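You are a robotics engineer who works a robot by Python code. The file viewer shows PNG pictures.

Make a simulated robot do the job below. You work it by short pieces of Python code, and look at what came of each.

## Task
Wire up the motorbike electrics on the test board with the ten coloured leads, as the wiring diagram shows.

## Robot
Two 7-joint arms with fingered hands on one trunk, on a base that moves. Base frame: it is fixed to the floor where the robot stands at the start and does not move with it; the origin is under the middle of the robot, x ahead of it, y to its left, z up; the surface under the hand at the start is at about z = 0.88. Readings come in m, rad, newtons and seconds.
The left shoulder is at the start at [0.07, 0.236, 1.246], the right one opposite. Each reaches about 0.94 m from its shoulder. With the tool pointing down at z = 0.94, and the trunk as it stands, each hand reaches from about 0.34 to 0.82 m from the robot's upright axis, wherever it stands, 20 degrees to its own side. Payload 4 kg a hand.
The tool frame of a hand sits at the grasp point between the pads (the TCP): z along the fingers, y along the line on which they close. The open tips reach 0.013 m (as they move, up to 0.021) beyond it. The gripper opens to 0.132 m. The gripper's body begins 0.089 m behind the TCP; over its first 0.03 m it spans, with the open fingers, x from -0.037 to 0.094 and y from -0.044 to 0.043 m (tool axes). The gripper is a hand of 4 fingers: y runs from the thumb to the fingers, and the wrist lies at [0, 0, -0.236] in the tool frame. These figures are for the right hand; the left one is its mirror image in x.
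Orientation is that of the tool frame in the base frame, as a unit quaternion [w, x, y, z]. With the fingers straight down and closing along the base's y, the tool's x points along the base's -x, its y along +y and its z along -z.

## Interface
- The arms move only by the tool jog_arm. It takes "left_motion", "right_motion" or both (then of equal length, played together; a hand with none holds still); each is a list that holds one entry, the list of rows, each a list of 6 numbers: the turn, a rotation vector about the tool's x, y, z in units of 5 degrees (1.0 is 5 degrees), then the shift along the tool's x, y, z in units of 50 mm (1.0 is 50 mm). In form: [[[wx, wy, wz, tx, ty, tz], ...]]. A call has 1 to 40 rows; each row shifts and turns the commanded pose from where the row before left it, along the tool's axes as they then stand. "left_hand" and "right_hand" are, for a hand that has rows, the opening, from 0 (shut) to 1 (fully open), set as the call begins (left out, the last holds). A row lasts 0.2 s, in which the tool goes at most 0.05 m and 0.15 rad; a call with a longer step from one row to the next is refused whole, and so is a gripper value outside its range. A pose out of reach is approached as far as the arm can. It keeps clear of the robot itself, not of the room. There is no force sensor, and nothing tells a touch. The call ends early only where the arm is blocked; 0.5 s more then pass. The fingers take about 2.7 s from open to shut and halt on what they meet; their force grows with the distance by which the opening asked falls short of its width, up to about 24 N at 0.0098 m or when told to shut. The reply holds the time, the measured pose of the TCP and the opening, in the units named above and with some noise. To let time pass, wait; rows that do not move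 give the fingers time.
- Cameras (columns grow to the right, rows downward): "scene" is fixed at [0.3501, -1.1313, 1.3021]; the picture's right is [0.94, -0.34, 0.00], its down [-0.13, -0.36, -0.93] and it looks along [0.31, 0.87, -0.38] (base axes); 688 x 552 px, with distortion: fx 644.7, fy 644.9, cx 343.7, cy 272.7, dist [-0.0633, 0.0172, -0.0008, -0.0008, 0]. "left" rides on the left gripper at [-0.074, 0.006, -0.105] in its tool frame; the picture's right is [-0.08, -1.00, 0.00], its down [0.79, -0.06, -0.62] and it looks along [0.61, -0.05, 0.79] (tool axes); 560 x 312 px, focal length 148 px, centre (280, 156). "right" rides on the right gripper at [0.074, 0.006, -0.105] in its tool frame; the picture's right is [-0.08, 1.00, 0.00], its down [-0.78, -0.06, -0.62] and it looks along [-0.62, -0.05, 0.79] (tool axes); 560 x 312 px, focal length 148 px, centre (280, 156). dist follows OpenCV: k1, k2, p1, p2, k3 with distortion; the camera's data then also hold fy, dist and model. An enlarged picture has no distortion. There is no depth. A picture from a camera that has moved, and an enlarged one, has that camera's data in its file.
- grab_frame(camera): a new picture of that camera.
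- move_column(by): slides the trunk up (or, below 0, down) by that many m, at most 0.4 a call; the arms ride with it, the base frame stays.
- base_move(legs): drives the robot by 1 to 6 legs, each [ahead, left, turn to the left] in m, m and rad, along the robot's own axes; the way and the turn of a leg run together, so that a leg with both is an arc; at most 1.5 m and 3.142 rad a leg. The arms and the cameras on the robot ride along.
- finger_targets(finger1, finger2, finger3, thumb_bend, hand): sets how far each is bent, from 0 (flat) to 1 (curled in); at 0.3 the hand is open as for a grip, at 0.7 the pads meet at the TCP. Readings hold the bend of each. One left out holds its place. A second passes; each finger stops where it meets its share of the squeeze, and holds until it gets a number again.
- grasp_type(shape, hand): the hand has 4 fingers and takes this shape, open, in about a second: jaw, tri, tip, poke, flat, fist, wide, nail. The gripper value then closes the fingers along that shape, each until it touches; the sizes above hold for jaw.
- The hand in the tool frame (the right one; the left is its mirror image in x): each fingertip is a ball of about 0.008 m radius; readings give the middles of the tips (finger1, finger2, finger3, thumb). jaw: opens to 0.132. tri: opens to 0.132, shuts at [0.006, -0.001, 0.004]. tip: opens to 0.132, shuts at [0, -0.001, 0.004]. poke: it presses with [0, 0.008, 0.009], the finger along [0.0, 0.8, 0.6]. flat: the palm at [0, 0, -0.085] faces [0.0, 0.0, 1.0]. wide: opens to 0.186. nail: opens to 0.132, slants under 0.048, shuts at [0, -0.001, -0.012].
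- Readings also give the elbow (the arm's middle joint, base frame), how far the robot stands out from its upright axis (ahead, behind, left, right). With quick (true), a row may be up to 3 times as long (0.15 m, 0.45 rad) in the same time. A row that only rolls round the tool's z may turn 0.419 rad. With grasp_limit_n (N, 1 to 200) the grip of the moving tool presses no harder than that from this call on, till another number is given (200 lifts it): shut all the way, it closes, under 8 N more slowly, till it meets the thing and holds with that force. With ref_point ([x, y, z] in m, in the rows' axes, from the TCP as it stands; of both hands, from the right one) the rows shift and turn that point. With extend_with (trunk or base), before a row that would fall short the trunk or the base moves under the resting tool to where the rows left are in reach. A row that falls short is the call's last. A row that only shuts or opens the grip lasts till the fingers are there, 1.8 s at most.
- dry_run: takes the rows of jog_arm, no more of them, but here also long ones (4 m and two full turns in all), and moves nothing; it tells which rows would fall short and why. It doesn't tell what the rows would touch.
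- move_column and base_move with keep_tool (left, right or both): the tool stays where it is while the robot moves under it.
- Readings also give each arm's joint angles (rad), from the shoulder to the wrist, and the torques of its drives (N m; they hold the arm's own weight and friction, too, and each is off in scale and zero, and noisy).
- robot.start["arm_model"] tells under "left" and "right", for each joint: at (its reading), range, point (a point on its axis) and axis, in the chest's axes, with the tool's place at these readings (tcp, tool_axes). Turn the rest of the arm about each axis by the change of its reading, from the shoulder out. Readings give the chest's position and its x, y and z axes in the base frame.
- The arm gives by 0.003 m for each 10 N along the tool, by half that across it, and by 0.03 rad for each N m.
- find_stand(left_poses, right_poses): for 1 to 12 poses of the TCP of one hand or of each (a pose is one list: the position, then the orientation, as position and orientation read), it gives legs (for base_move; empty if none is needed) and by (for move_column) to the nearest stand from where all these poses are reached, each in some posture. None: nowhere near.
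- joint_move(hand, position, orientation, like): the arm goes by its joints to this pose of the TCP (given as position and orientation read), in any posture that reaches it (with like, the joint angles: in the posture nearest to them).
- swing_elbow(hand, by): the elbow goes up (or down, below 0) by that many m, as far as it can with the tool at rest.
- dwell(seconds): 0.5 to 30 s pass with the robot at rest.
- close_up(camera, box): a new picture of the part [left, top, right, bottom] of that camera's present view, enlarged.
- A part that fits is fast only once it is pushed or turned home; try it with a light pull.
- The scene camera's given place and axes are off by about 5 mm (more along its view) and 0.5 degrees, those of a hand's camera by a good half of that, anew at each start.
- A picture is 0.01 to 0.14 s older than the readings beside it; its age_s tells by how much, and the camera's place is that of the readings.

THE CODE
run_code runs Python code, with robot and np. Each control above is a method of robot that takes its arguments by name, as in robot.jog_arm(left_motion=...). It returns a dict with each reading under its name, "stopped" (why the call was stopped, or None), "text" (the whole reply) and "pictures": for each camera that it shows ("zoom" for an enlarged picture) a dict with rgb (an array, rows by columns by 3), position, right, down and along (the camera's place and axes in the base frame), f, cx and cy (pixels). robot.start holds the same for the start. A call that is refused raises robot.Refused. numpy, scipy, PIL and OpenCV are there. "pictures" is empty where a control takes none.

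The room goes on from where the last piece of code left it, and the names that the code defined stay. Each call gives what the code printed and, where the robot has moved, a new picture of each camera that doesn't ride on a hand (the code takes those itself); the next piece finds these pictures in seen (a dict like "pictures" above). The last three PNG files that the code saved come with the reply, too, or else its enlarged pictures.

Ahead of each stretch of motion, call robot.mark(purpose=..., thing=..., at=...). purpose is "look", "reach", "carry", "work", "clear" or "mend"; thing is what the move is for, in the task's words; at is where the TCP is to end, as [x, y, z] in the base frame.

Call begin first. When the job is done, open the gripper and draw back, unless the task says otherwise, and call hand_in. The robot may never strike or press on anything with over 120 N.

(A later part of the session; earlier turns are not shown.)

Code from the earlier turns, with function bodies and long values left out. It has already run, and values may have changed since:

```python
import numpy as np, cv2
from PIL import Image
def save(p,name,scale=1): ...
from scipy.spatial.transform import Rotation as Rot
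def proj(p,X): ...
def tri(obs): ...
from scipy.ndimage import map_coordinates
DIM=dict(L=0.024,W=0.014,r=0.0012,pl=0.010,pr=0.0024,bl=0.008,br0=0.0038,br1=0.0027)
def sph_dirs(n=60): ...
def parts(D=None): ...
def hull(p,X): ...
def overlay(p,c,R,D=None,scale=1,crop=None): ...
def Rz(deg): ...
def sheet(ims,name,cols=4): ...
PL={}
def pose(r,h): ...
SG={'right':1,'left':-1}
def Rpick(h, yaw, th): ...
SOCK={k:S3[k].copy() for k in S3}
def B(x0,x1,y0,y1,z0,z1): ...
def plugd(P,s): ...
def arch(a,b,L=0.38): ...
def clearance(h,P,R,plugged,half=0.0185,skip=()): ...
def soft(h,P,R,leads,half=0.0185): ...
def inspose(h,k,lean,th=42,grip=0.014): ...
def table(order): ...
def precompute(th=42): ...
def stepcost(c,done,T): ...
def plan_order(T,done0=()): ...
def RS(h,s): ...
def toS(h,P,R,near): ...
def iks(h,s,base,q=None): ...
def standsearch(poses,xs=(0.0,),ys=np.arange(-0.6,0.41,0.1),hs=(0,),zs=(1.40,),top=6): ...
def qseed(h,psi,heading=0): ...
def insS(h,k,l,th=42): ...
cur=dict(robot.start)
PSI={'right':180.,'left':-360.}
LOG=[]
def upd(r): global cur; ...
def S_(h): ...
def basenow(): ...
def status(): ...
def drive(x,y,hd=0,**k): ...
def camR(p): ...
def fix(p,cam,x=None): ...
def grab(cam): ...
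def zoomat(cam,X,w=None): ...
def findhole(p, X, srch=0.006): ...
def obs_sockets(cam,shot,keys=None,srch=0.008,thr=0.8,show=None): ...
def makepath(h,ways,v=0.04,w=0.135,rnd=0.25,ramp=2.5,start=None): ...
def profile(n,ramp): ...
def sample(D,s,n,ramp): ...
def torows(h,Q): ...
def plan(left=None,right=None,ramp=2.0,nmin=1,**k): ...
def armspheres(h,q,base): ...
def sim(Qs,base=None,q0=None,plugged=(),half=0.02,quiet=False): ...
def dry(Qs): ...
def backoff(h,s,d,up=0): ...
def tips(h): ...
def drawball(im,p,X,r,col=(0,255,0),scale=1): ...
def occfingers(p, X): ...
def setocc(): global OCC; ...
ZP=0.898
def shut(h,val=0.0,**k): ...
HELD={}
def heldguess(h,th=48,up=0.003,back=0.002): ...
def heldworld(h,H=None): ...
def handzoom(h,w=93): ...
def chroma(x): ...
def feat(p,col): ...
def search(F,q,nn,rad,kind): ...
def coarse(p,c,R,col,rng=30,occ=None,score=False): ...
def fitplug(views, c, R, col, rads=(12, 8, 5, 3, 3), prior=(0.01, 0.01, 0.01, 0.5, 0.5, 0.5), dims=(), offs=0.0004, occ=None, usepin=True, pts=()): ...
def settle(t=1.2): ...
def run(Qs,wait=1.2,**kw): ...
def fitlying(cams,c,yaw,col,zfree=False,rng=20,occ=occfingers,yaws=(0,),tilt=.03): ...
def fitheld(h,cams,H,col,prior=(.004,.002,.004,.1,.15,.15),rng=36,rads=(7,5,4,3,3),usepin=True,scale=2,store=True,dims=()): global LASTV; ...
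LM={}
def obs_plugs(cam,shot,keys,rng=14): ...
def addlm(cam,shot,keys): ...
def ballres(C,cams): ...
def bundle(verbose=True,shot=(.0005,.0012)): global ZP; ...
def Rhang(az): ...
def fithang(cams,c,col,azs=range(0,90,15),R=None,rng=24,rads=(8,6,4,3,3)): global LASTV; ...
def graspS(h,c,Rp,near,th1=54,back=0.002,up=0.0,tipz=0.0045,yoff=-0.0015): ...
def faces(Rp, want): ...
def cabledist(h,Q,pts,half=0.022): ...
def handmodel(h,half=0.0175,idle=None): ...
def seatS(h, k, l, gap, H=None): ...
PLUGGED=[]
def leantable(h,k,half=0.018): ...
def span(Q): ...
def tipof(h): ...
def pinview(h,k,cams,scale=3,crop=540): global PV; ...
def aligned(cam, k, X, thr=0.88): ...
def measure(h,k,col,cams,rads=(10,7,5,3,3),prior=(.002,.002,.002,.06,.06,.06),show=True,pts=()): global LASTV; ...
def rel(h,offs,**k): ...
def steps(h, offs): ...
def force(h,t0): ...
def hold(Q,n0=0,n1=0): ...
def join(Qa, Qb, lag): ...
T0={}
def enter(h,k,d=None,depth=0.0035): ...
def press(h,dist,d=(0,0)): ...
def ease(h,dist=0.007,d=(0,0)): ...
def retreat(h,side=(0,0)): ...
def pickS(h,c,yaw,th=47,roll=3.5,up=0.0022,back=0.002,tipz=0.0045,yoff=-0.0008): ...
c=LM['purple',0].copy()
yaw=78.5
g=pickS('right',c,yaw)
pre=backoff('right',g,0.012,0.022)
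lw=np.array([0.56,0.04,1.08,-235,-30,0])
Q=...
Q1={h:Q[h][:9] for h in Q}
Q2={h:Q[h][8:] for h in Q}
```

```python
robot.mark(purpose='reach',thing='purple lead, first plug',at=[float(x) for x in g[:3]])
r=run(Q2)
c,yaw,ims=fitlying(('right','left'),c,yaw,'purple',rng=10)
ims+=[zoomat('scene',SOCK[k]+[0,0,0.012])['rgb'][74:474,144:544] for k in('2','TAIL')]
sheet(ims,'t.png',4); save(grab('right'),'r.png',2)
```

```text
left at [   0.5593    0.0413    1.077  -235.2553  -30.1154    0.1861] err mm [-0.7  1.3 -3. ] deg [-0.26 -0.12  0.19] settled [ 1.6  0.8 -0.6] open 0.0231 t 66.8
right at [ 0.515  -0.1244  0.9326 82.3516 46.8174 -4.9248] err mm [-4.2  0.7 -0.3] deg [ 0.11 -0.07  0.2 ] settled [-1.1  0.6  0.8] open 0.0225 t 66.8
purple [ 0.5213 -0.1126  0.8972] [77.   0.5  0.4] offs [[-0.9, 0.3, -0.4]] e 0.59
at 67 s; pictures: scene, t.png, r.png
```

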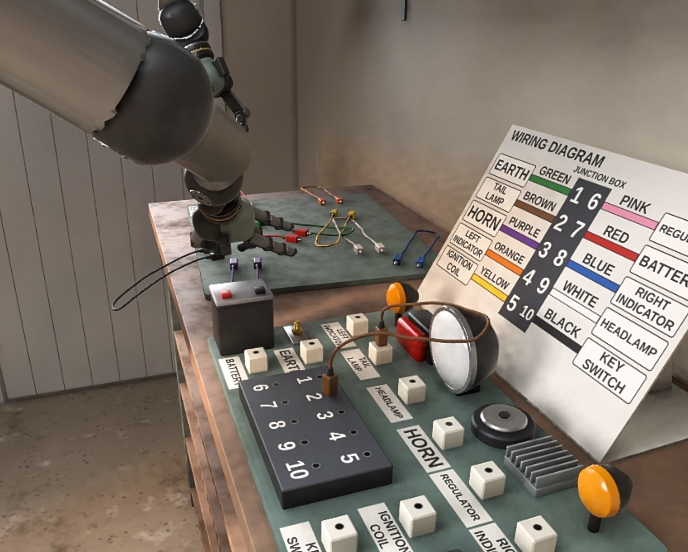

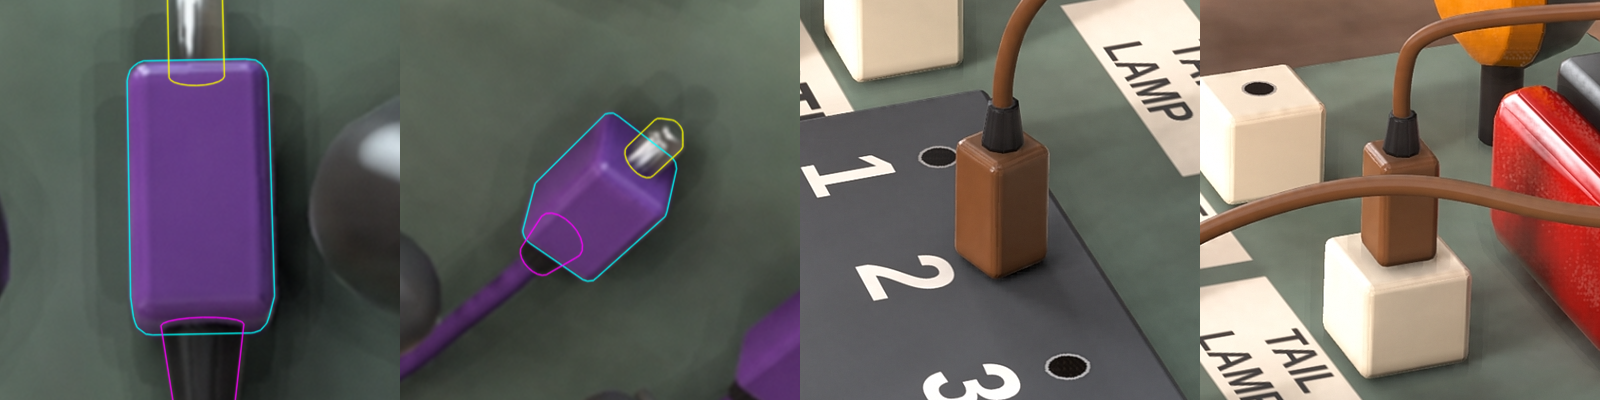

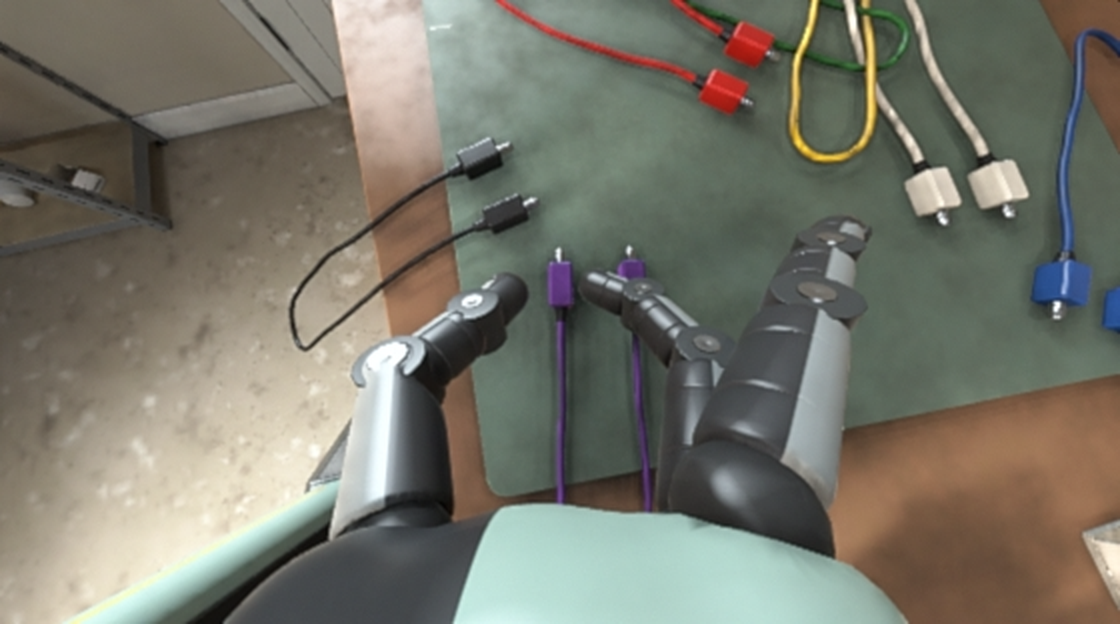

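```python
YOFF={'right':0.0004,'left':-0.0014}
def godown(h,c,yaw,**k):
    g=pickS(h,np.r_[c[:2],ZP],yaw,yoff=YOFF[h],**k)
    Q=plan(**{h:[backoff(h,g,0.002,0.010),g]},v=0.012,rnd=0.3,ramp=1.5); r=run(Q); print('tips above mat mm',((tips(h)[:,2]-(ZP-DIM['W']/2))*1000).round(1)); return g
g=godown('right',c,77.7)
c,yaw,ims=fitlying(('right',),np.r_[c[:2],ZP],yaw,'purple',rng=10)
print(pose(cur,'right')[1].T@(c-pose(cur,'right')[0]))
ims+=[handzoom('right',140)['rgb'],zoomat('scene',c)['rgb'][74:474,144:544],zoomat('left',c)['rgb']]; sheet(ims,'t.png',2)
```

```text
right at [ 0.5188 -0.1172  0.9058 81.3173 47.0155 -5.1331] err mm [-0.9  0.5  3.3] deg [-0.13  0.13 -0.01] settled [-2.  -0.4  0.5] open 0.0226 t 68.1
tips above mat mm [44.8 12.5 10.6 11.7]
purple [ 0.5207 -0.112   0.8972] [77.1  0.8 -0.1] offs [] e 0.50
[-0.0026  0.0002  0.0099]
at 68 s; pictures: scene, t.png
```

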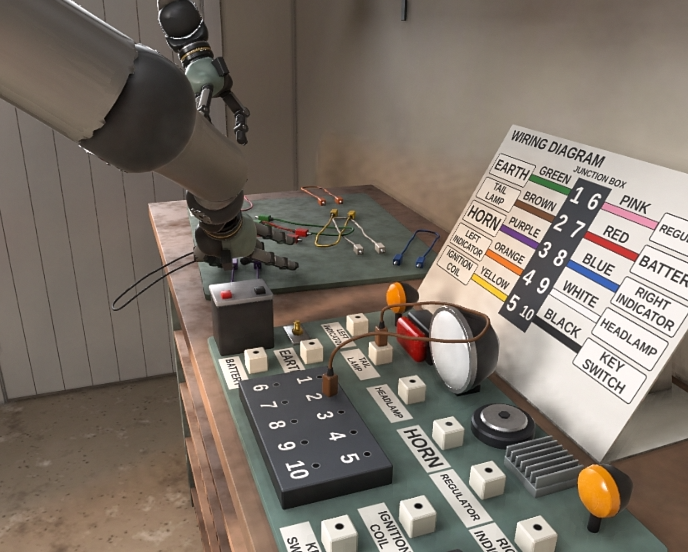

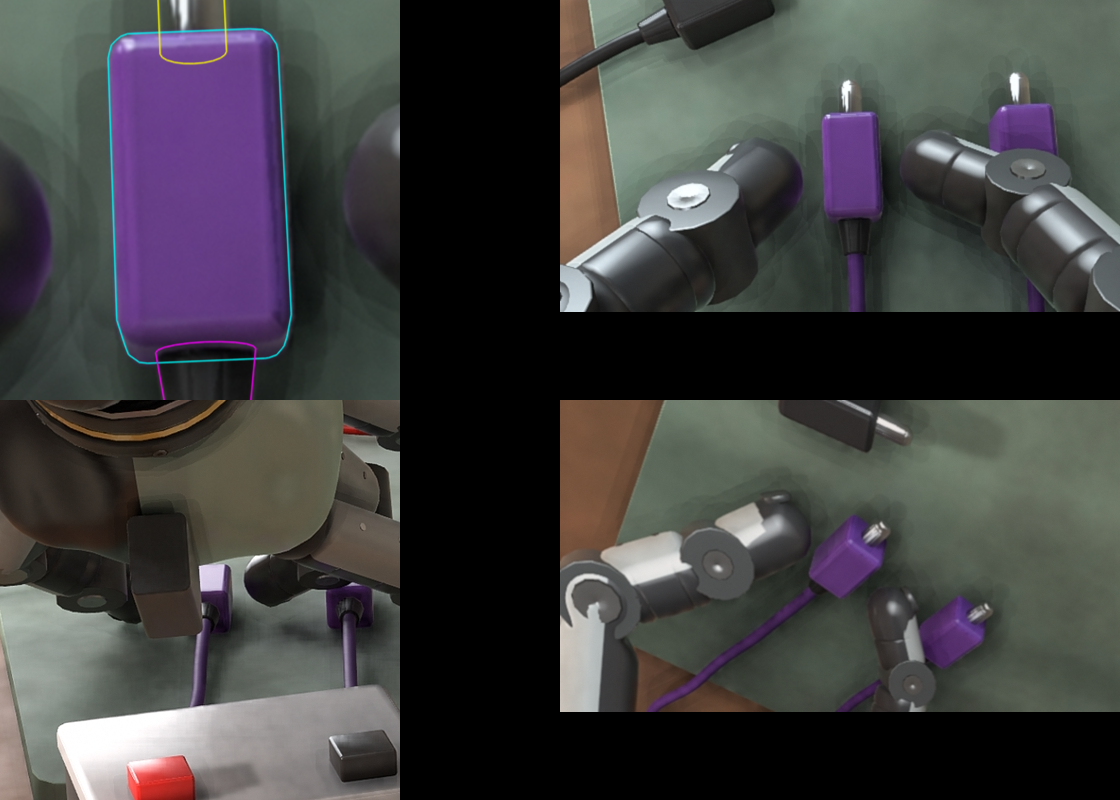

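```python
a=Rz(yaw)[:,0]
r=run(steps('right',[-a*0.002+[0.0005,0,-0.0005],-a*0.0028+[0.0008,0,-0.0022]]),wait=0.6); print('tips above mat mm',((tips('right')[:,2]-(ZP-DIM['W']/2))*1000).round(1))
ims=[handzoom('right',140)['rgb'],zoomat('scene',c)['rgb'][74:474,144:544],zoomat('left',c)['rgb']]; sheet(ims,'t.png',2)
```

```text
right at [ 0.5207 -0.1185  0.9058 81.1821 47.1967 -5.0118] err mm [1.7 1.4 2.2] deg [-0.14  0.18  0.12] settled [ 0.5 -0.9  0.7] open 0.0243 t 68.7
tips above mat mm [44.7 12.5 10.3 11.7]
at 69 s; pictures: scene, t.png
```

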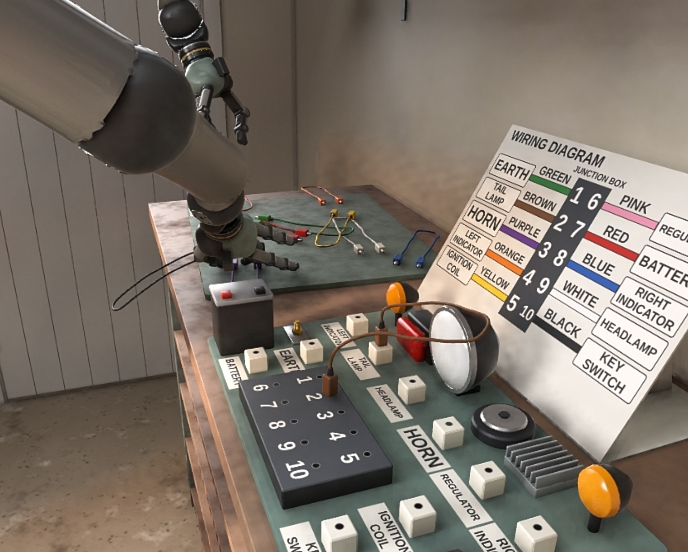

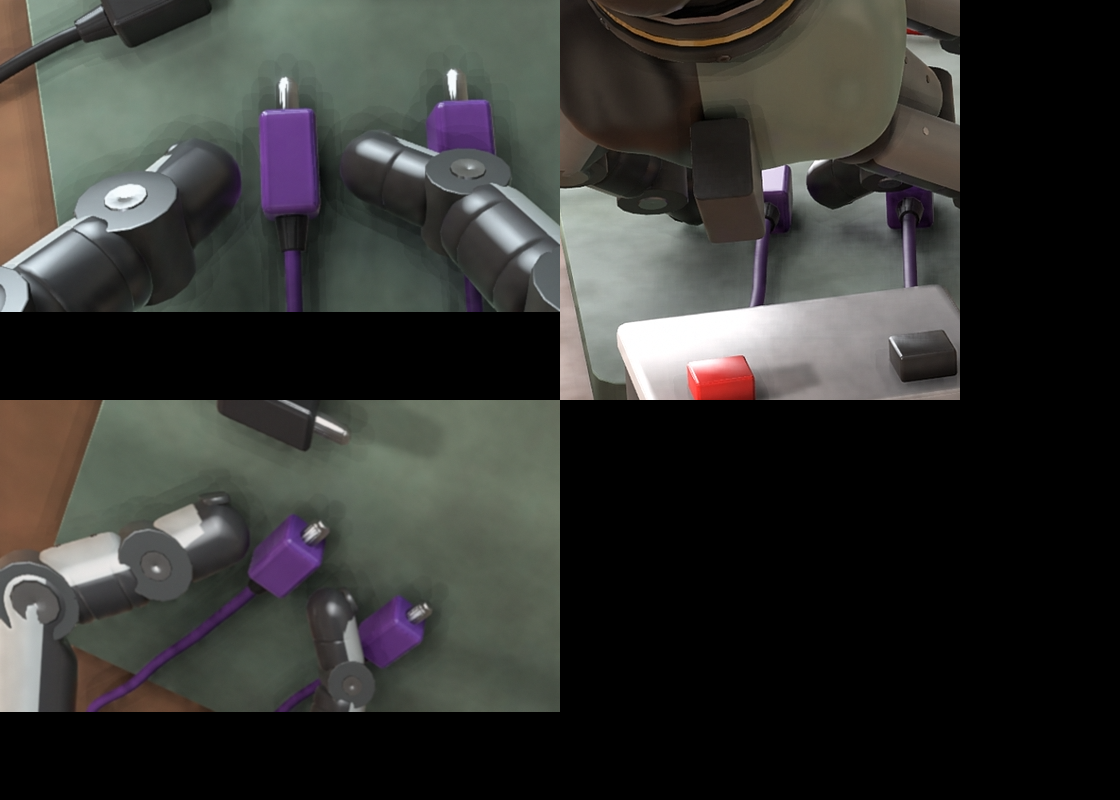

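```python
for L_ in LOG[-3:]: print(L_['right_joint torques'],L_['right_joint angles'],L_['right_bend'],L_['right_fingertips'],L_['right_position'])
print(force('right',np.array(LOG[-3]['right_joint torques'])))
def bright(im,g=0.55,s=2): return cv2.resize((255*(im/255.)**g).astype(np.uint8),None,fx=s,fy=s,interpolation=cv2.INTER_CUBIC)
T_=tips('right')
p=zoomat('scene',c,70); im=bright(p['rgb']); 
for i,r_ in((1,.008),(3,.009)): drawball(im,p,T_[i],r_,scale=2)
Image.fromarray(im).save('a.png')
p=zoomat('left',c,50); im=bright(p['rgb'],0.7)
for i,r_ in((1,.008),(3,.009)): drawball(im,p,T_[i],r_,scale=2)
Image.fromarray(im).save('b.png')
```

```text
[21.55, -4.97, 7.1, 3.5, 0.82, 0.37, -0.13] [0.979, -0.059, -1.684, 1.155, -0.407, -0.229, 2.576] [0.04, 0.63, 0.04, 0.63] [[0.0234, 0.0993, -0.0099], [-0.0003, 0.0188, 0.0049], [-0.0227, 0.0992, -0.0091], [0.0006, -0.0213, 0.004]] [ 0.515  -0.1244  0.9326]
[18.63, -4.45, 3.99, 0.86, 0.17, -0.11, -0.21] [0.944, -0.115, -1.716, 1.031, -0.351, -0.187, 2.552] [0.04, 0.63, 0.04, 0.63] [[0.0234, 0.0993, -0.0099], [-0.0003, 0.0188, 0.0049], [-0.0227, 0.0992, -0.0091], [-0.0002, -0.0208, 0.0027]] [ 0.5188 -0.1172  0.9058]
[16.82, -2.02, 3.39, -0.34, -0.39, -0.36, -0.22] [0.941, -0.112, -1.714, 1.031, -0.346, -0.182, 2.548] [0.04, 0.63, 0.04, 0.62] [[0.0234, 0.0993, -0.0099], [-0.0003, 0.0188, 0.0049], [-0.0227, 0.0992, -0.0091], [-0.0002, -0.0208, 0.0027]] [ 0.5207 -0.1185  0.9058]
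[  4.2   6.2 -15.7]
at 69 s; pictures: a.png, b.png
```

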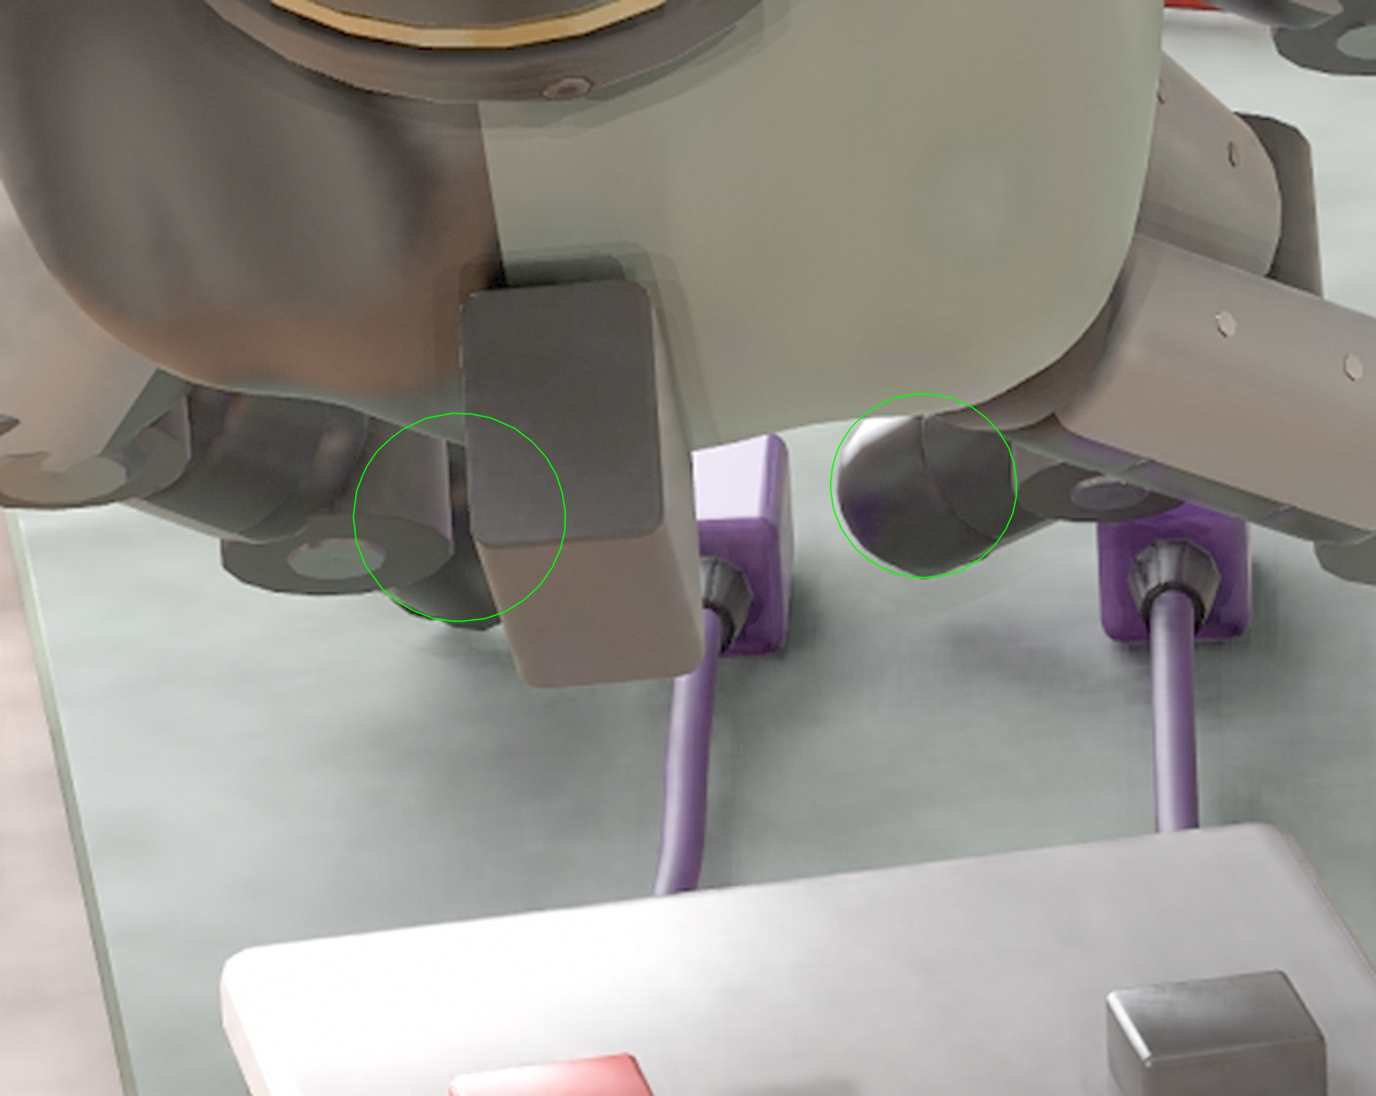

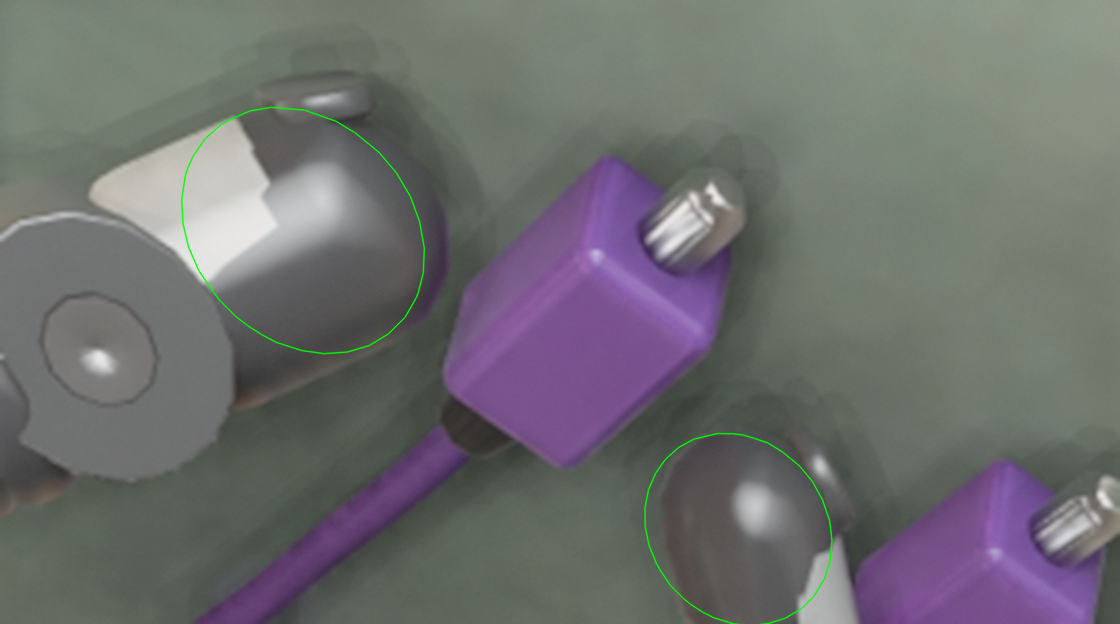

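```python
s=S_('right'); a=Rz(yaw)[:,0]
s2=toS('right',s[:3]+[0,0,0.0038],Rot.from_rotvec(a*np.radians(1.2)).as_matrix()@RS('right',s),s[3])
r=run({'right':np.array([s,s2])},wait=0.3); print('tips above mat mm',((tips('right')[:,2]-(ZP-DIM['W']/2))*1000).round(1))
shut('right',0.04); settle(0.5)
ims=fitheld('right',('right','left'),heldguess('right',47,0.005,0.004),'purple'); sheet(ims,'t.png',2)
```

```text
right at [ 0.5208 -0.1198  0.9059 80.0975 47.2636 -3.5537] err mm [ 0.2 -1.3 -3.7] deg [ 0.21 -0.01 -0.31] settled [-0.5  0.3  0.2] open 0.0207 t 69.9
tips above mat mm [43.1 12.3  8.7 11.4]
right open 0.0103 tips [[0.0005, 0.0104, 0.005], [0.0007, -0.0146, 0.0027]] t 71.6
purple right c [ 0.5238 -0.1148  0.8969] axis [ 0.2194  0.9738 -0.0596] | in tool mm [-0.8 -0.7 10.5] pitch 50.3 side -0.1 offs [[0.5, 0.1, -0.0]] e 0.48 []
at 72 s; pictures: scene, t.png
```

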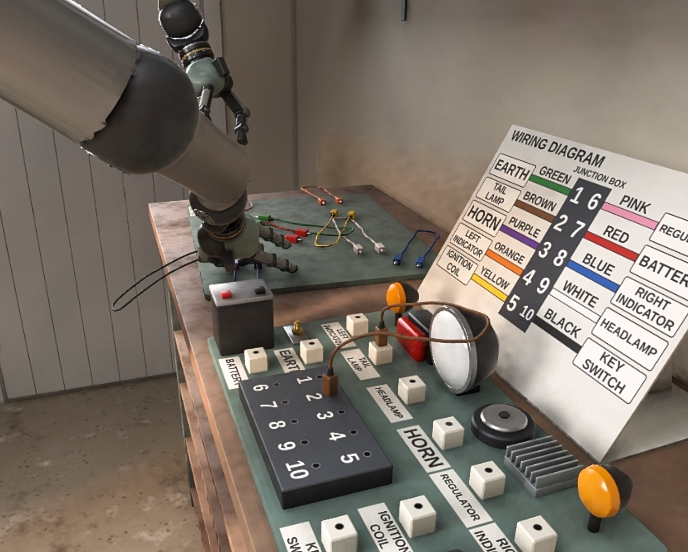

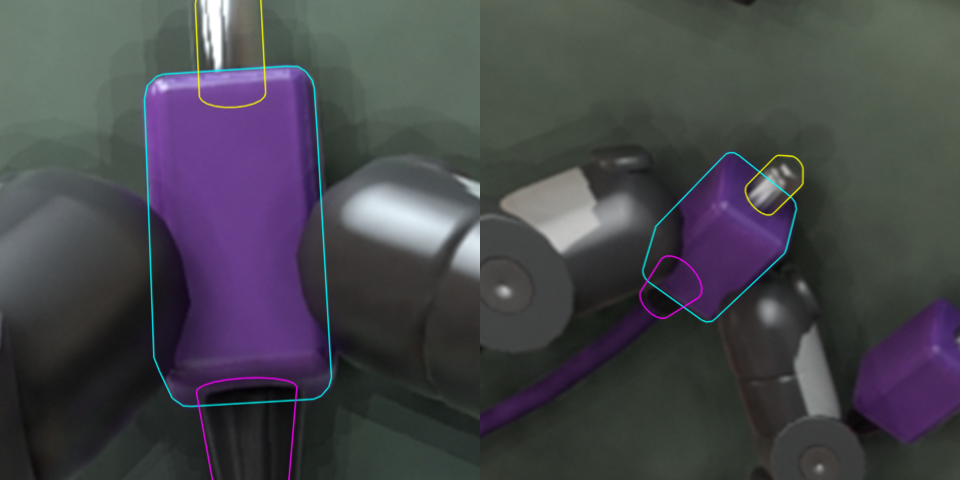

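```python
robot.mark(purpose='carry',thing='purple lead',at=[0.585,-0.19,1.27])
s=S_('right')
Q=plan(right=[s+[0,0,0.03,0,0,0],[0.555,-0.16,1.08,100,22,0],[0.585,-0.19,1.27,135,0,0]],left=[[0.57,0.02,1.02,-245,-36,0]],v=0.028,rnd=1.2,ramp=3); sim(Q); d=dry(Q)
if 'every row is in reach' in d['text']:
    r=run(Q,wait=2); save(grab('right'),'r.png',2); save(grab('left'),'l.png',2)
```

```text
left rows 17 joint margin [0.51 0.51 0.51 0.52 0.53 0.54 0.55 0.55 0.56 0.57 0.57 0.58 0.58 0.59 0.59 0.59 0.59 0.59 0.59] clear 0.117 mat at 17 q [ 1.22  1.27 -1.59  1.33 -0.88  0.52 -0.98]
right rows 17 joint margin [ 0.29  0.3   0.31  0.31  0.29  0.24  0.19  0.12  0.03  0.01 -0.01 -0.02 -0.03 -0.04 -0.05 -0.05 -0.05 -0.05 -0.05] clear -0.002 mat at 0 q [ 2.16 -0.39 -2.08  1.   -1.04  0.81  2.32]
arm-arm 0.098 at 4, end 0.197
dry: right hand would fall short: row 10, 11, 12, 13, 14 (row 10: joint 2 at its end (1 is at the shoulder); short by 0.025 m and 0.087 rad; no clear posture reaches the last pose from here; it does with the base 0.071 m ahead and 0.071 to the left; it does with the tool turned by [0.524, 0.0, 0.0] rad about the base axes; with extend_with the robot looks for a place from which the rows are in reach)
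left fingertips at the last pose, as now bent (base frame): [[0.466, -0.001, 1.018], [0.553, 0.009, 1.017], [0.484, -0.035, 1.043], [0.589, 0.026, 1.018]]
right fingertips at the last pose, as now bent (base frame): [[0.631, -0.113, 1.267], [0.595, -0.182, 1.263], [0.67, -0.139, 1.272], [0.577, -0.2, 1.265]]
at 72 s; pictures: scene
```

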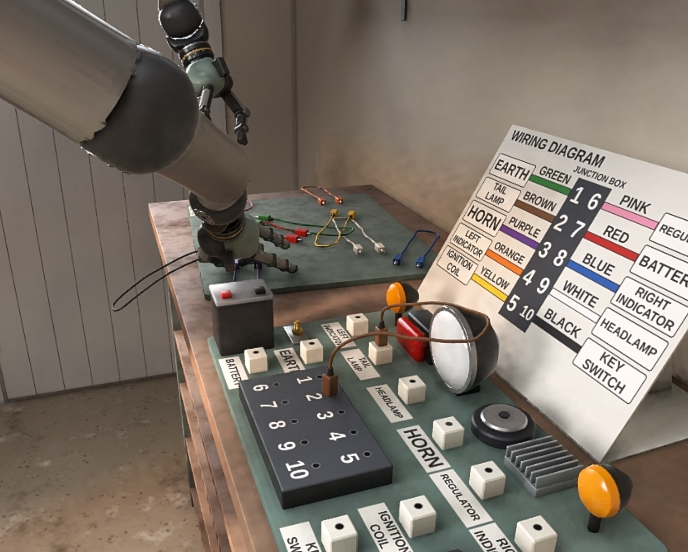

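```python
Q=plan(right=[s+[0,0,0.03,0,0,0],[0.56,-0.15,1.08,85,42,0],[0.595,-0.15,1.278,95,38,0]],left=[[0.57,0.02,1.02,-245,-36,0]],v=0.028,rnd=1.2,ramp=3); sim(Q); d=dry(Q)
if 'every row is in reach' in d['text']:
    r=run(Q,wait=2); save(grab('right'),'r.png',2); save(grab('left'),'l.png',2)
```

```text
left rows 17 joint margin [0.51 0.51 0.51 0.52 0.53 0.54 0.55 0.55 0.56 0.57 0.57 0.58 0.58 0.59 0.59 0.59 0.59 0.59 0.59] clear 0.117 mat at 17 q [ 1.22  1.27 -1.59  1.33 -0.88  0.52 -0.98]
right rows 17 joint margin [0.29 0.3  0.31 0.33 0.34 0.34 0.34 0.33 0.31 0.3  0.28 0.24 0.2  0.16 0.13 0.11 0.11 0.12 0.12] clear -0.002 mat at 0 q [ 1.61 -0.26 -1.16  0.72 -1.35  0.15  2.48]
arm-arm 0.101 at 7, end 0.215
dry: every row is in reach
left fingertips at the last pose, as now bent (base frame): [[0.466, -0.001, 1.018], [0.553, 0.009, 1.017], [0.484, -0.035, 1.043], [0.589, 0.026, 1.018]]
right fingertips at the last pose, as now bent (base frame): [[0.676, -0.123, 1.287], [0.608, -0.146, 1.272], [0.692, -0.162, 1.264], [0.583, -0.149, 1.274]]
left at [   0.5706    0.0186    1.0211 -244.7377  -35.7571    0.0932] err mm [ 0.6 -1.4  1.1] deg [0.26 0.24 0.09] settled [ 2. -0.  0.] open 0.0231 t 78.8
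right at [ 0.5961 -0.1497  1.276  94.7712 38.4042  0.4239] err mm [ 1.1  0.3 -2. ] deg [-0.23  0.4   0.42] settled [-1.4 -0.2  0.7] open 0.0096 t 78.8
at 79 s; pictures: scene, r.png, l.png
```

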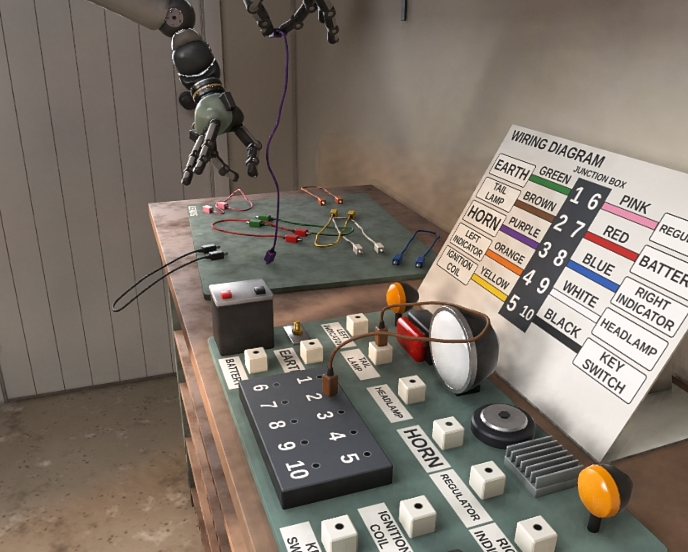

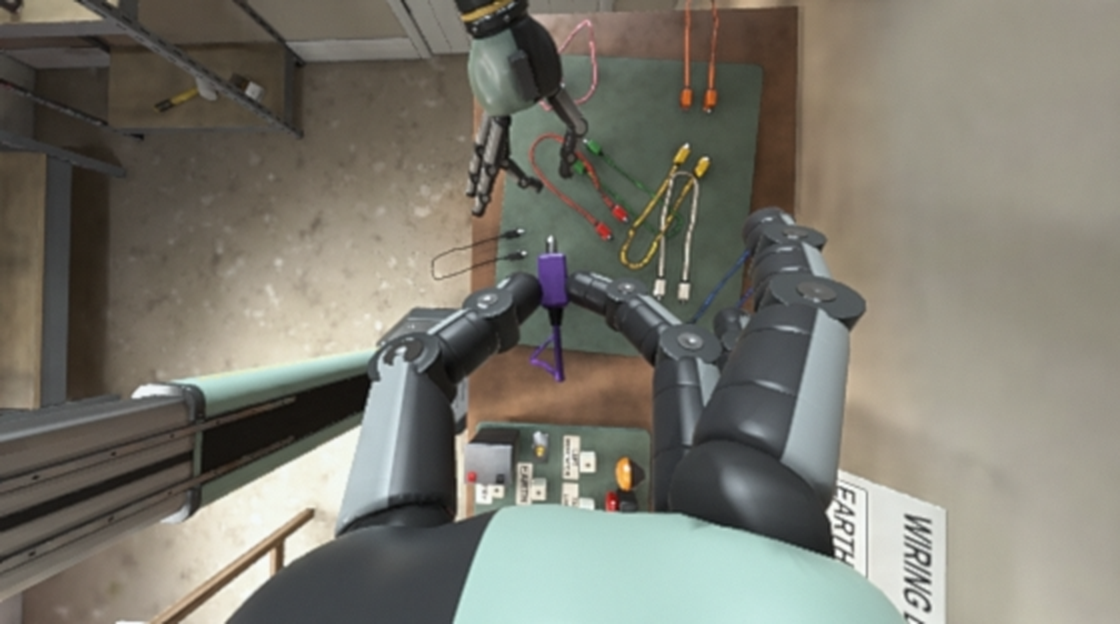

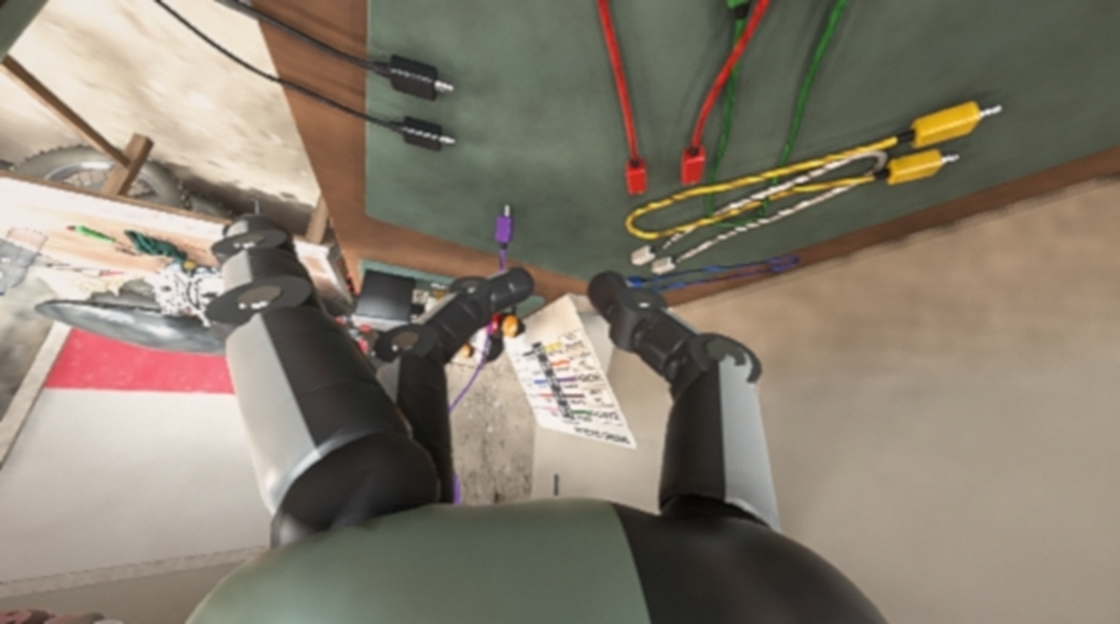

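```python
c,e=tri([(grab('scene'),270.5,257),(grab('left'),252.5,113.5)]); print(c,e)
ims=[zoomat(k,c) for k in('scene','left','right')]
sheet([i['rgb'] for i in ims],'t.png',3)
```

```text
[ 0.5825 -0.1257  0.9076] [np.float64(0.0006432694431852475), np.float64(0.0006432694431852359)]
at 79 s; pictures: none, as the robot has not moved
```

```python
def Raxis(a,az):
    a=np.array(a,float); a/=np.linalg.norm(a); u=Rz(az)[:,0]; u=u-a*(u@a); u/=np.linalg.norm(u); return np.stack([a,np.cross(u,a),u],1)
def fitany(cams,c,col,tilts=(0,20,40,60),dirs=range(0,360,45),rolls=(0,22,45,67),rng=16,top=4):
    setocc(); V=[zoomat(k,c) for k in cams]; global LASTV; LASTV=V
    G=[]
    for p in V:
        F=cv2.GaussianBlur(feat(p,col)[...,0],(0,0),2.0); G.append((cv2.Sobel(F,cv2.CV_32F,1,0,ksize=3)/8,cv2.Sobel(F,cv2.CV_32F,0,1,ksize=3)/8))
    body=parts()[0]; cand=[]
    for t in tilts:
      for d in (dirs if t else (0,)):
        a=Rz(d)[:,0]*np.sin(np.radians(t))-np.array([0,0,np.cos(np.radians(t))])
        for ro in rolls:
            R=Raxis(a,d)@Rot.from_euler('x',ro,degrees=True).as_matrix(); tot=0; uvs=[]
            for p,(gx,gy) in zip(V,G):
                uv,_=hull(p,body@R.T+c); seg=np.roll(uv,-1,0)-uv; L=np.linalg.norm(seg,axis=1); cum=np.r_[0,np.cumsum(L)]; s=np.linspace(0,cum[-1],48,endpoint=False)
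                i=np.searchsorted(cum,s,'right')-1; q=uv[i]+seg[i]*((s-cum[i])/L[i])[:,None]; n=np.c_[seg[i,1],-seg[i,0]]/L[i,None]; n*=np.sign(((q-uv.mean(0))*n).sum(1))[:,None]
                sh=np.arange(-rng,rng+1,2); H,W=gx.shape; uu=np.clip(np.round(q[:,0]).astype(int)[:,None]+sh,0,W-1)[:,None,:]; vv=np.clip(np.round(q[:,1]).astype(int)[:,None]+sh,0,H-1)[:,:,None]
                sc_=np.clip(-(gx[vv,uu]*n[:,0,None,None]+gy[vv,uu]*n[:,1,None,None]),-0.01,0.05).mean(0); ii,jj=np.unravel_index(sc_.argmax(),sc_.shape); tot+=sc_.max(); uvs.append(proj(p,c)[0]+[sh[jj],sh[ii]])
            cand.append((tot,R,uvs))
    cand.sort(key=lambda t:-t[0]); res=[]
    for tot,R,uvs in cand[:top]:
        c0=tri([(p,*uv) for p,uv in zip(V,uvs)])[0]
        res.append(fitplug(V,c0,R,col,rads=(8,6,4,3,3),prior=(.01,.01,.01,.4,.4,.4),occ=occfingers))
    print([(t[1][:,0].round(2).tolist(),round(float(t[4]),2)) for t in res])
    c1,R1,D,O,e=min(res,key=lambda t:t[4]); a=R1[:,0]
    print(col,'c',c1,'axis',a,'tilt %.0f to az %.0f'%(np.degrees(np.arccos(-a[2])),np.degrees(np.arctan2(a[1],a[0]))),'face az %.0f'%np.degrees(np.arctan2(R1[1,2],R1[0,2])),'tip z over mat %.1f'%((c1[2]+a[2]*0.0216-ZP+DIM['W']/2)*1000),'offs',np.round(np.array(O[1:])*1000,1).tolist(),'e %.2f'%e)
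    return c1,R1,[overlay(p,c1+o,R1,scale=2,crop=440) for p,o in zip(V,O)]
c,Rh,ims=fitany(('scene','left'),c,'purple'); sheet(ims,'t.png',2)
```

```text
[([-0.16, 0.53, -0.83], 0.41), ([-0.16, 0.5, -0.85], 0.48), ([-0.16, 0.53, -0.83], 0.41), ([-0.16, 0.53, -0.83], 0.44)]
purple c [ 0.5822 -0.1253  0.9096] axis [-0.1584  0.5319 -0.8319] tilt 34 to az 107 face az 32 tip z over mat 0.7 offs [[-0.2, -0.0, -0.1]] e 0.41
at 79 s; pictures: t.png
```

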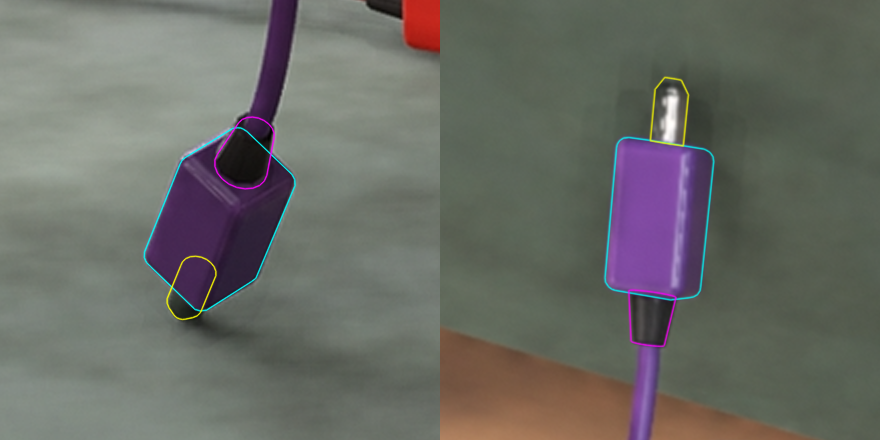

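```python
def trace(cams,col,c,R,zs=None,w={'scene':330,'left':260,'right':260}):
    V=[zoomat(k,c+[0,0,0.09],w[k]) for k in cams]; Fs=[cv2.GaussianBlur(feat(p,col)[...,0],(0,0),0.7) for p in V]
    Fs=[np.clip(F-cv2.medianBlur(F,5)*0-cv2.GaussianBlur(F,(0,0),7),0,0.3) for F in Fs]
    pts=[c-R[:,0]*0.022]; d=-R[:,0]
    for i in range(22):
        C=d+0.55*sph_dirs(900)*np.random.default_rng(i).uniform(0.1,1,(906,1)); C/=np.linalg.norm(C,axis=1)[:,None]; sc_=np.zeros(len(C))
        for t in(0.005,0.01,0.016):
            for p,F in zip(V,Fs):
                uv=proj(p,pts[-1]+C*t); sc_+=map_coordinates(F,[uv[:,1],uv[:,0]],order=1)
        sc_+=0.25*(C@d)+0.12*C[:,2]; d=C[sc_.argmax()]; pts.append(pts[-1]+d*0.01)
    pts=np.array(pts); ims=[]
    for p in V:
        im=p['rgb'].copy()
        for q in proj(p,pts): cv2.circle(im,(int(q[0]),int(q[1])),2,(0,255,0),1)
        ims.append(im)
    return pts,ims
CAB,ims=trace(('scene','left'),'purple',c,Rh); print(CAB[::2]); sheet(ims,'t.png',2)
for want in(122,212):
  for th1 in(54,48):
    Rp=faces(Rh,want); g=graspS('left',c,Rp,want-360,th1=th1,yoff=YOFF['left']); print(want,th1,g.round(3),'cable',cabledist('left',[g],CAB[3:]),clearance('left',g[:3],RS('left',g),[]),iks('left',g,basenow())[0])
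```

```text
[[ 0.5857 -0.137   0.9279]
 [ 0.5872 -0.1448  0.9462]
 [ 0.5899 -0.146   0.9659]
 [ 0.5908 -0.1494  0.9856]
 [ 0.5933 -0.1472  1.0049]
 [ 0.5979 -0.132   1.0164]
 [ 0.6025 -0.1126  1.0159]
 [ 0.6052 -0.0945  1.0238]
 [ 0.6052 -0.0762  1.0317]
 [ 0.6049 -0.0571  1.0361]
 [ 0.607  -0.0375  1.0386]
 [ 0.6057 -0.0269  1.0548]]
122 54 [   0.581   -0.127    0.915 -238.799   -3.571   -9.965] cable [-0.004] (np.float64(0.009330470067409155), 'mat') 0.34380460018214487
122 48 [   0.58    -0.127    0.915 -239.85    -9.479  -10.085] cable [0.003] (np.float64(0.006863807170320854), 'mat') 0.45177740678571476
212 54 [   0.582   -0.131    0.913 -172.045  -38.954  -42.703] cable [0.034] (np.float64(-0.03767460183609616), 'bench') 0.2021735905192119
212 48 [   0.581   -0.131    0.913 -177.629  -43.234  -46.377] cable [0.036] (np.float64(-0.04009152430080664), 'bench') 0.21752386525167577
at 79 s; pictures: t.png
```

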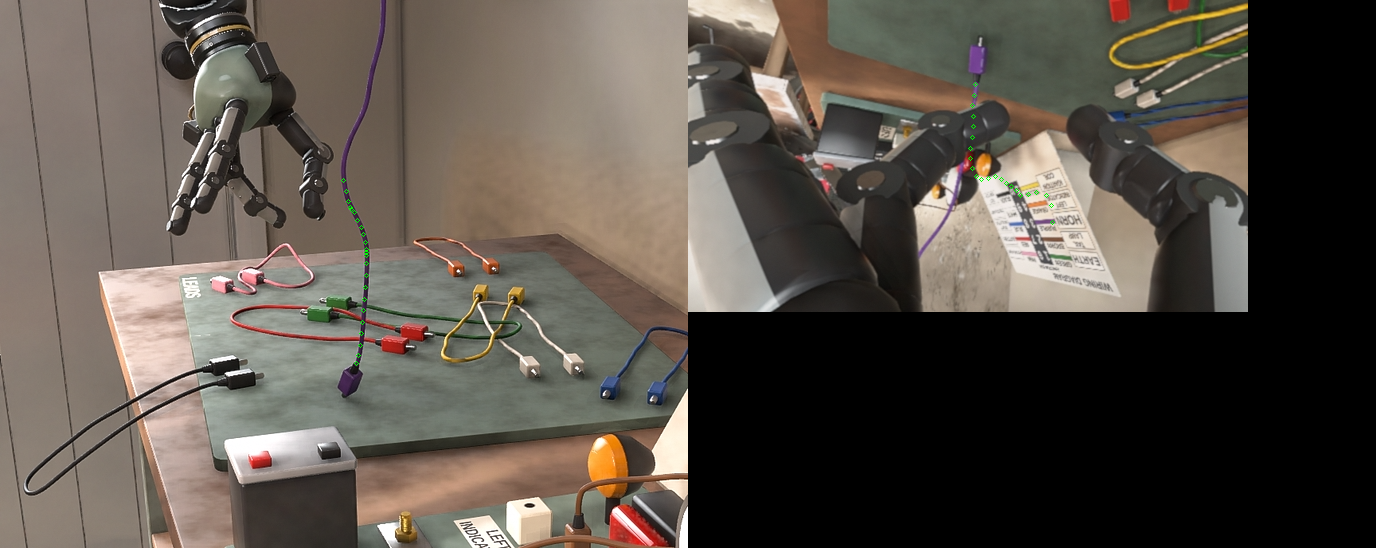

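```python
Rp=faces(Rh,122); g=graspS('left',c,Rp,-240,th1=49,yoff=YOFF['left'],back=0.003)
robot.mark(purpose='reach',thing='purple lead, second plug',at=[float(x) for x in g[:3]])
pre=g.copy(); pre[:3]+=Rp[:,2]*0.028
p2=g.copy(); p2[:3]+=Rp[:,2]*0.07
Q=plan(left=[p2,pre],rnd=1.0,v=0.03); sim(Q); d=dry(Q)
if 'every row is in reach' in d['text']:
    r=run(Q,left_hand=0.2)
    c,Rh,ims=fithang(('left','scene'),c,'purple',R=Rp,rng=10); sheet(ims,'t.png',2); save(grab('left'),'l.png',2)
```

```text
left rows 8 joint margin [0.7  0.69 0.69 0.67 0.63 0.58 0.54 0.52 0.52 0.52] clear 0.023 mat at 8 q [ 1.22  0.96 -1.71  1.67 -0.95 -0.34 -0.41]
arm-arm 0.044 at 8, end 0.044
dry: every row is in reach
left fingertips at the last pose, as now bent (base frame): [[0.465, -0.141, 0.922], [0.55, -0.118, 0.924], [0.49, -0.179, 0.928], [0.583, -0.097, 0.931]]
left at [   0.5656   -0.1074    0.931  -239.6455   -8.8641  -10.1681] err mm [-0.3  1.4  0. ] deg [ 0.03 -0.37 -0.11] settled [ 1.6  1.  -0.7] open 0.0268 t 81.3
tri [ 0.5825 -0.1249  0.9095] [0.0001 0.0001]
[(39, np.float64(0.42))]
purple c [ 0.5827 -0.1249  0.9096] axis [-0.1626  0.5151 -0.8415] az 128.7 offs [[-0.1, 0.0, -0.1]] e 0.42
at 81 s; pictures: scene, t.png, l.png
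```

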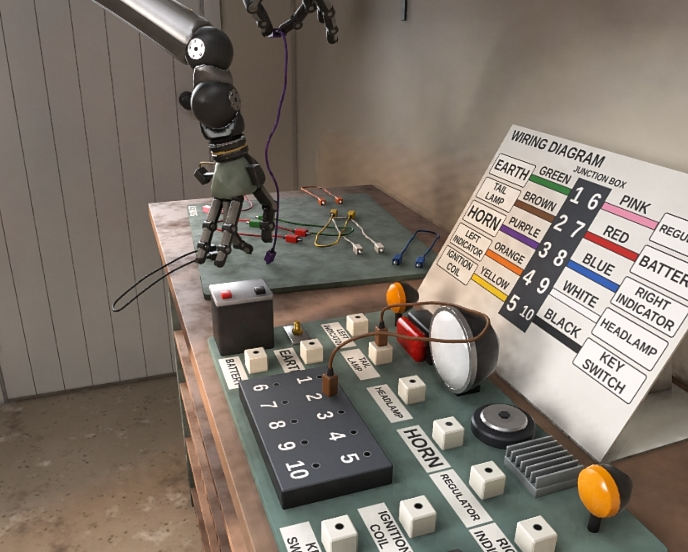

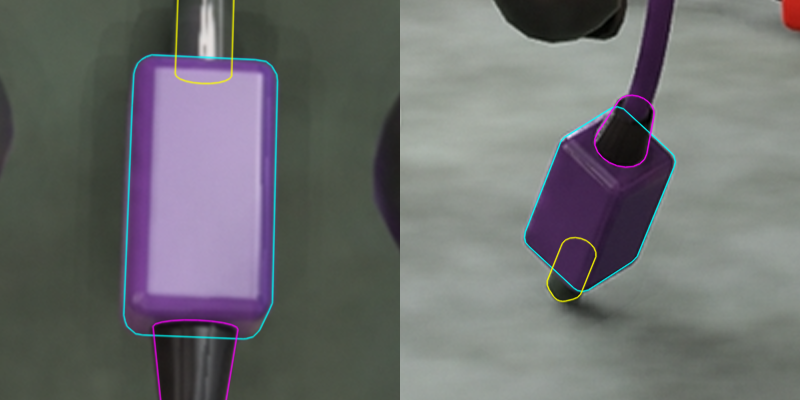

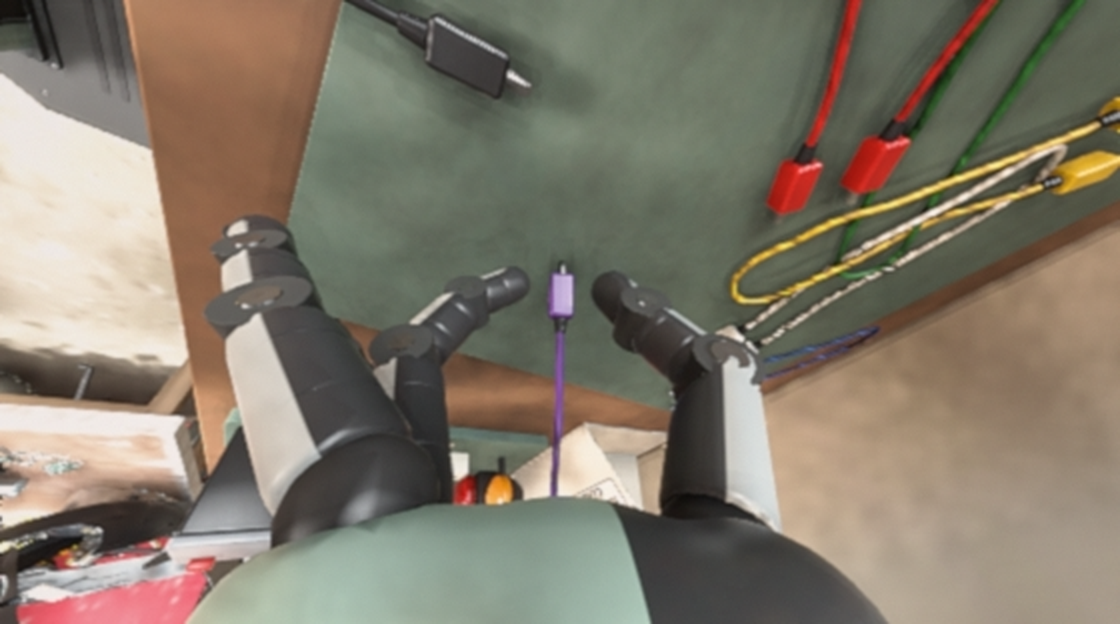

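```python
def take(h,c,Rh,col,th1=50,back=0.003,cams=None):
    g=graspS(h,c,Rh,PSI[h],th1=th1,yoff=YOFF[h],back=back); Q=plan(**{h:[g]},v=0.012,ramp=1.5); sim(Q); d=dry(Q)
    assert 'every row is in reach' in d['text']
    run(Q,wait=0.6)
    c2,R2,ims=fithang(cams or (h,'scene'),c,col,R=Rh,rng=0,rads=(10,7,4,3)); P,R=pose(cur,h)
    want=np.array([0,YOFF[h],0.0045])+Rpick(h,0,th1).T@[back,0,0]; err=R.T@(c2-P)-want; print('plug off the aim, tool mm',(err*1000).round(1))
    return err,ims
err,ims=take('left',c,Rh,'purple',th1=49)
if np.abs(err).max()<0.0022:
    shut('left',0.04); settle(0.5); ims+=fitheld('left',('left','scene'),heldguess('left',49,0,0.003),'purple')
sheet(ims,'t.png',4)
```

```text
left rows 4 joint margin [0.59 0.58 0.58 0.58 0.57 0.57] clear 0.008 mat at 4 q [ 1.26  0.89 -1.79  1.61 -0.89 -0.31 -0.37]
arm-arm 0.033 at 4, end 0.033
dry: every row is in reach
left fingertips at the last pose, as now bent (base frame): [[0.481, -0.162, 0.908], [0.564, -0.139, 0.908], [0.506, -0.2, 0.914], [0.6, -0.116, 0.917]]
left at [   0.5827   -0.1267    0.9166 -239.047    -9.0628   -9.5079] err mm [1.7 0.3 0.3] deg [-0.29  0.41  0.27] settled [2.2 1.2 0.2] open 0.0268 t 82.5
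[(38, np.float64(0.5))]
purple c [ 0.5838 -0.1244  0.9096] axis [-0.1665  0.5097 -0.8441] az 127.7 offs [[-0.5, 0.0, -0.3]] e 0.50
plug off the aim, tool mm [-0.6  0.5  0.1]
left open 0.0105 tips [[0.0, 0.0116, 0.0044], [-0.0001, -0.0127, 0.003]] t 83.8
purple left c [ 0.5822 -0.125   0.9107] axis [-0.1115  0.5311 -0.8399] | in tool mm [-2.5  0.5  5.4] pitch 50.2 side -2.9 offs [[-0.3, -0.1, -0.4]] e 0.50 []
at 84 s; pictures: scene, t.png
```

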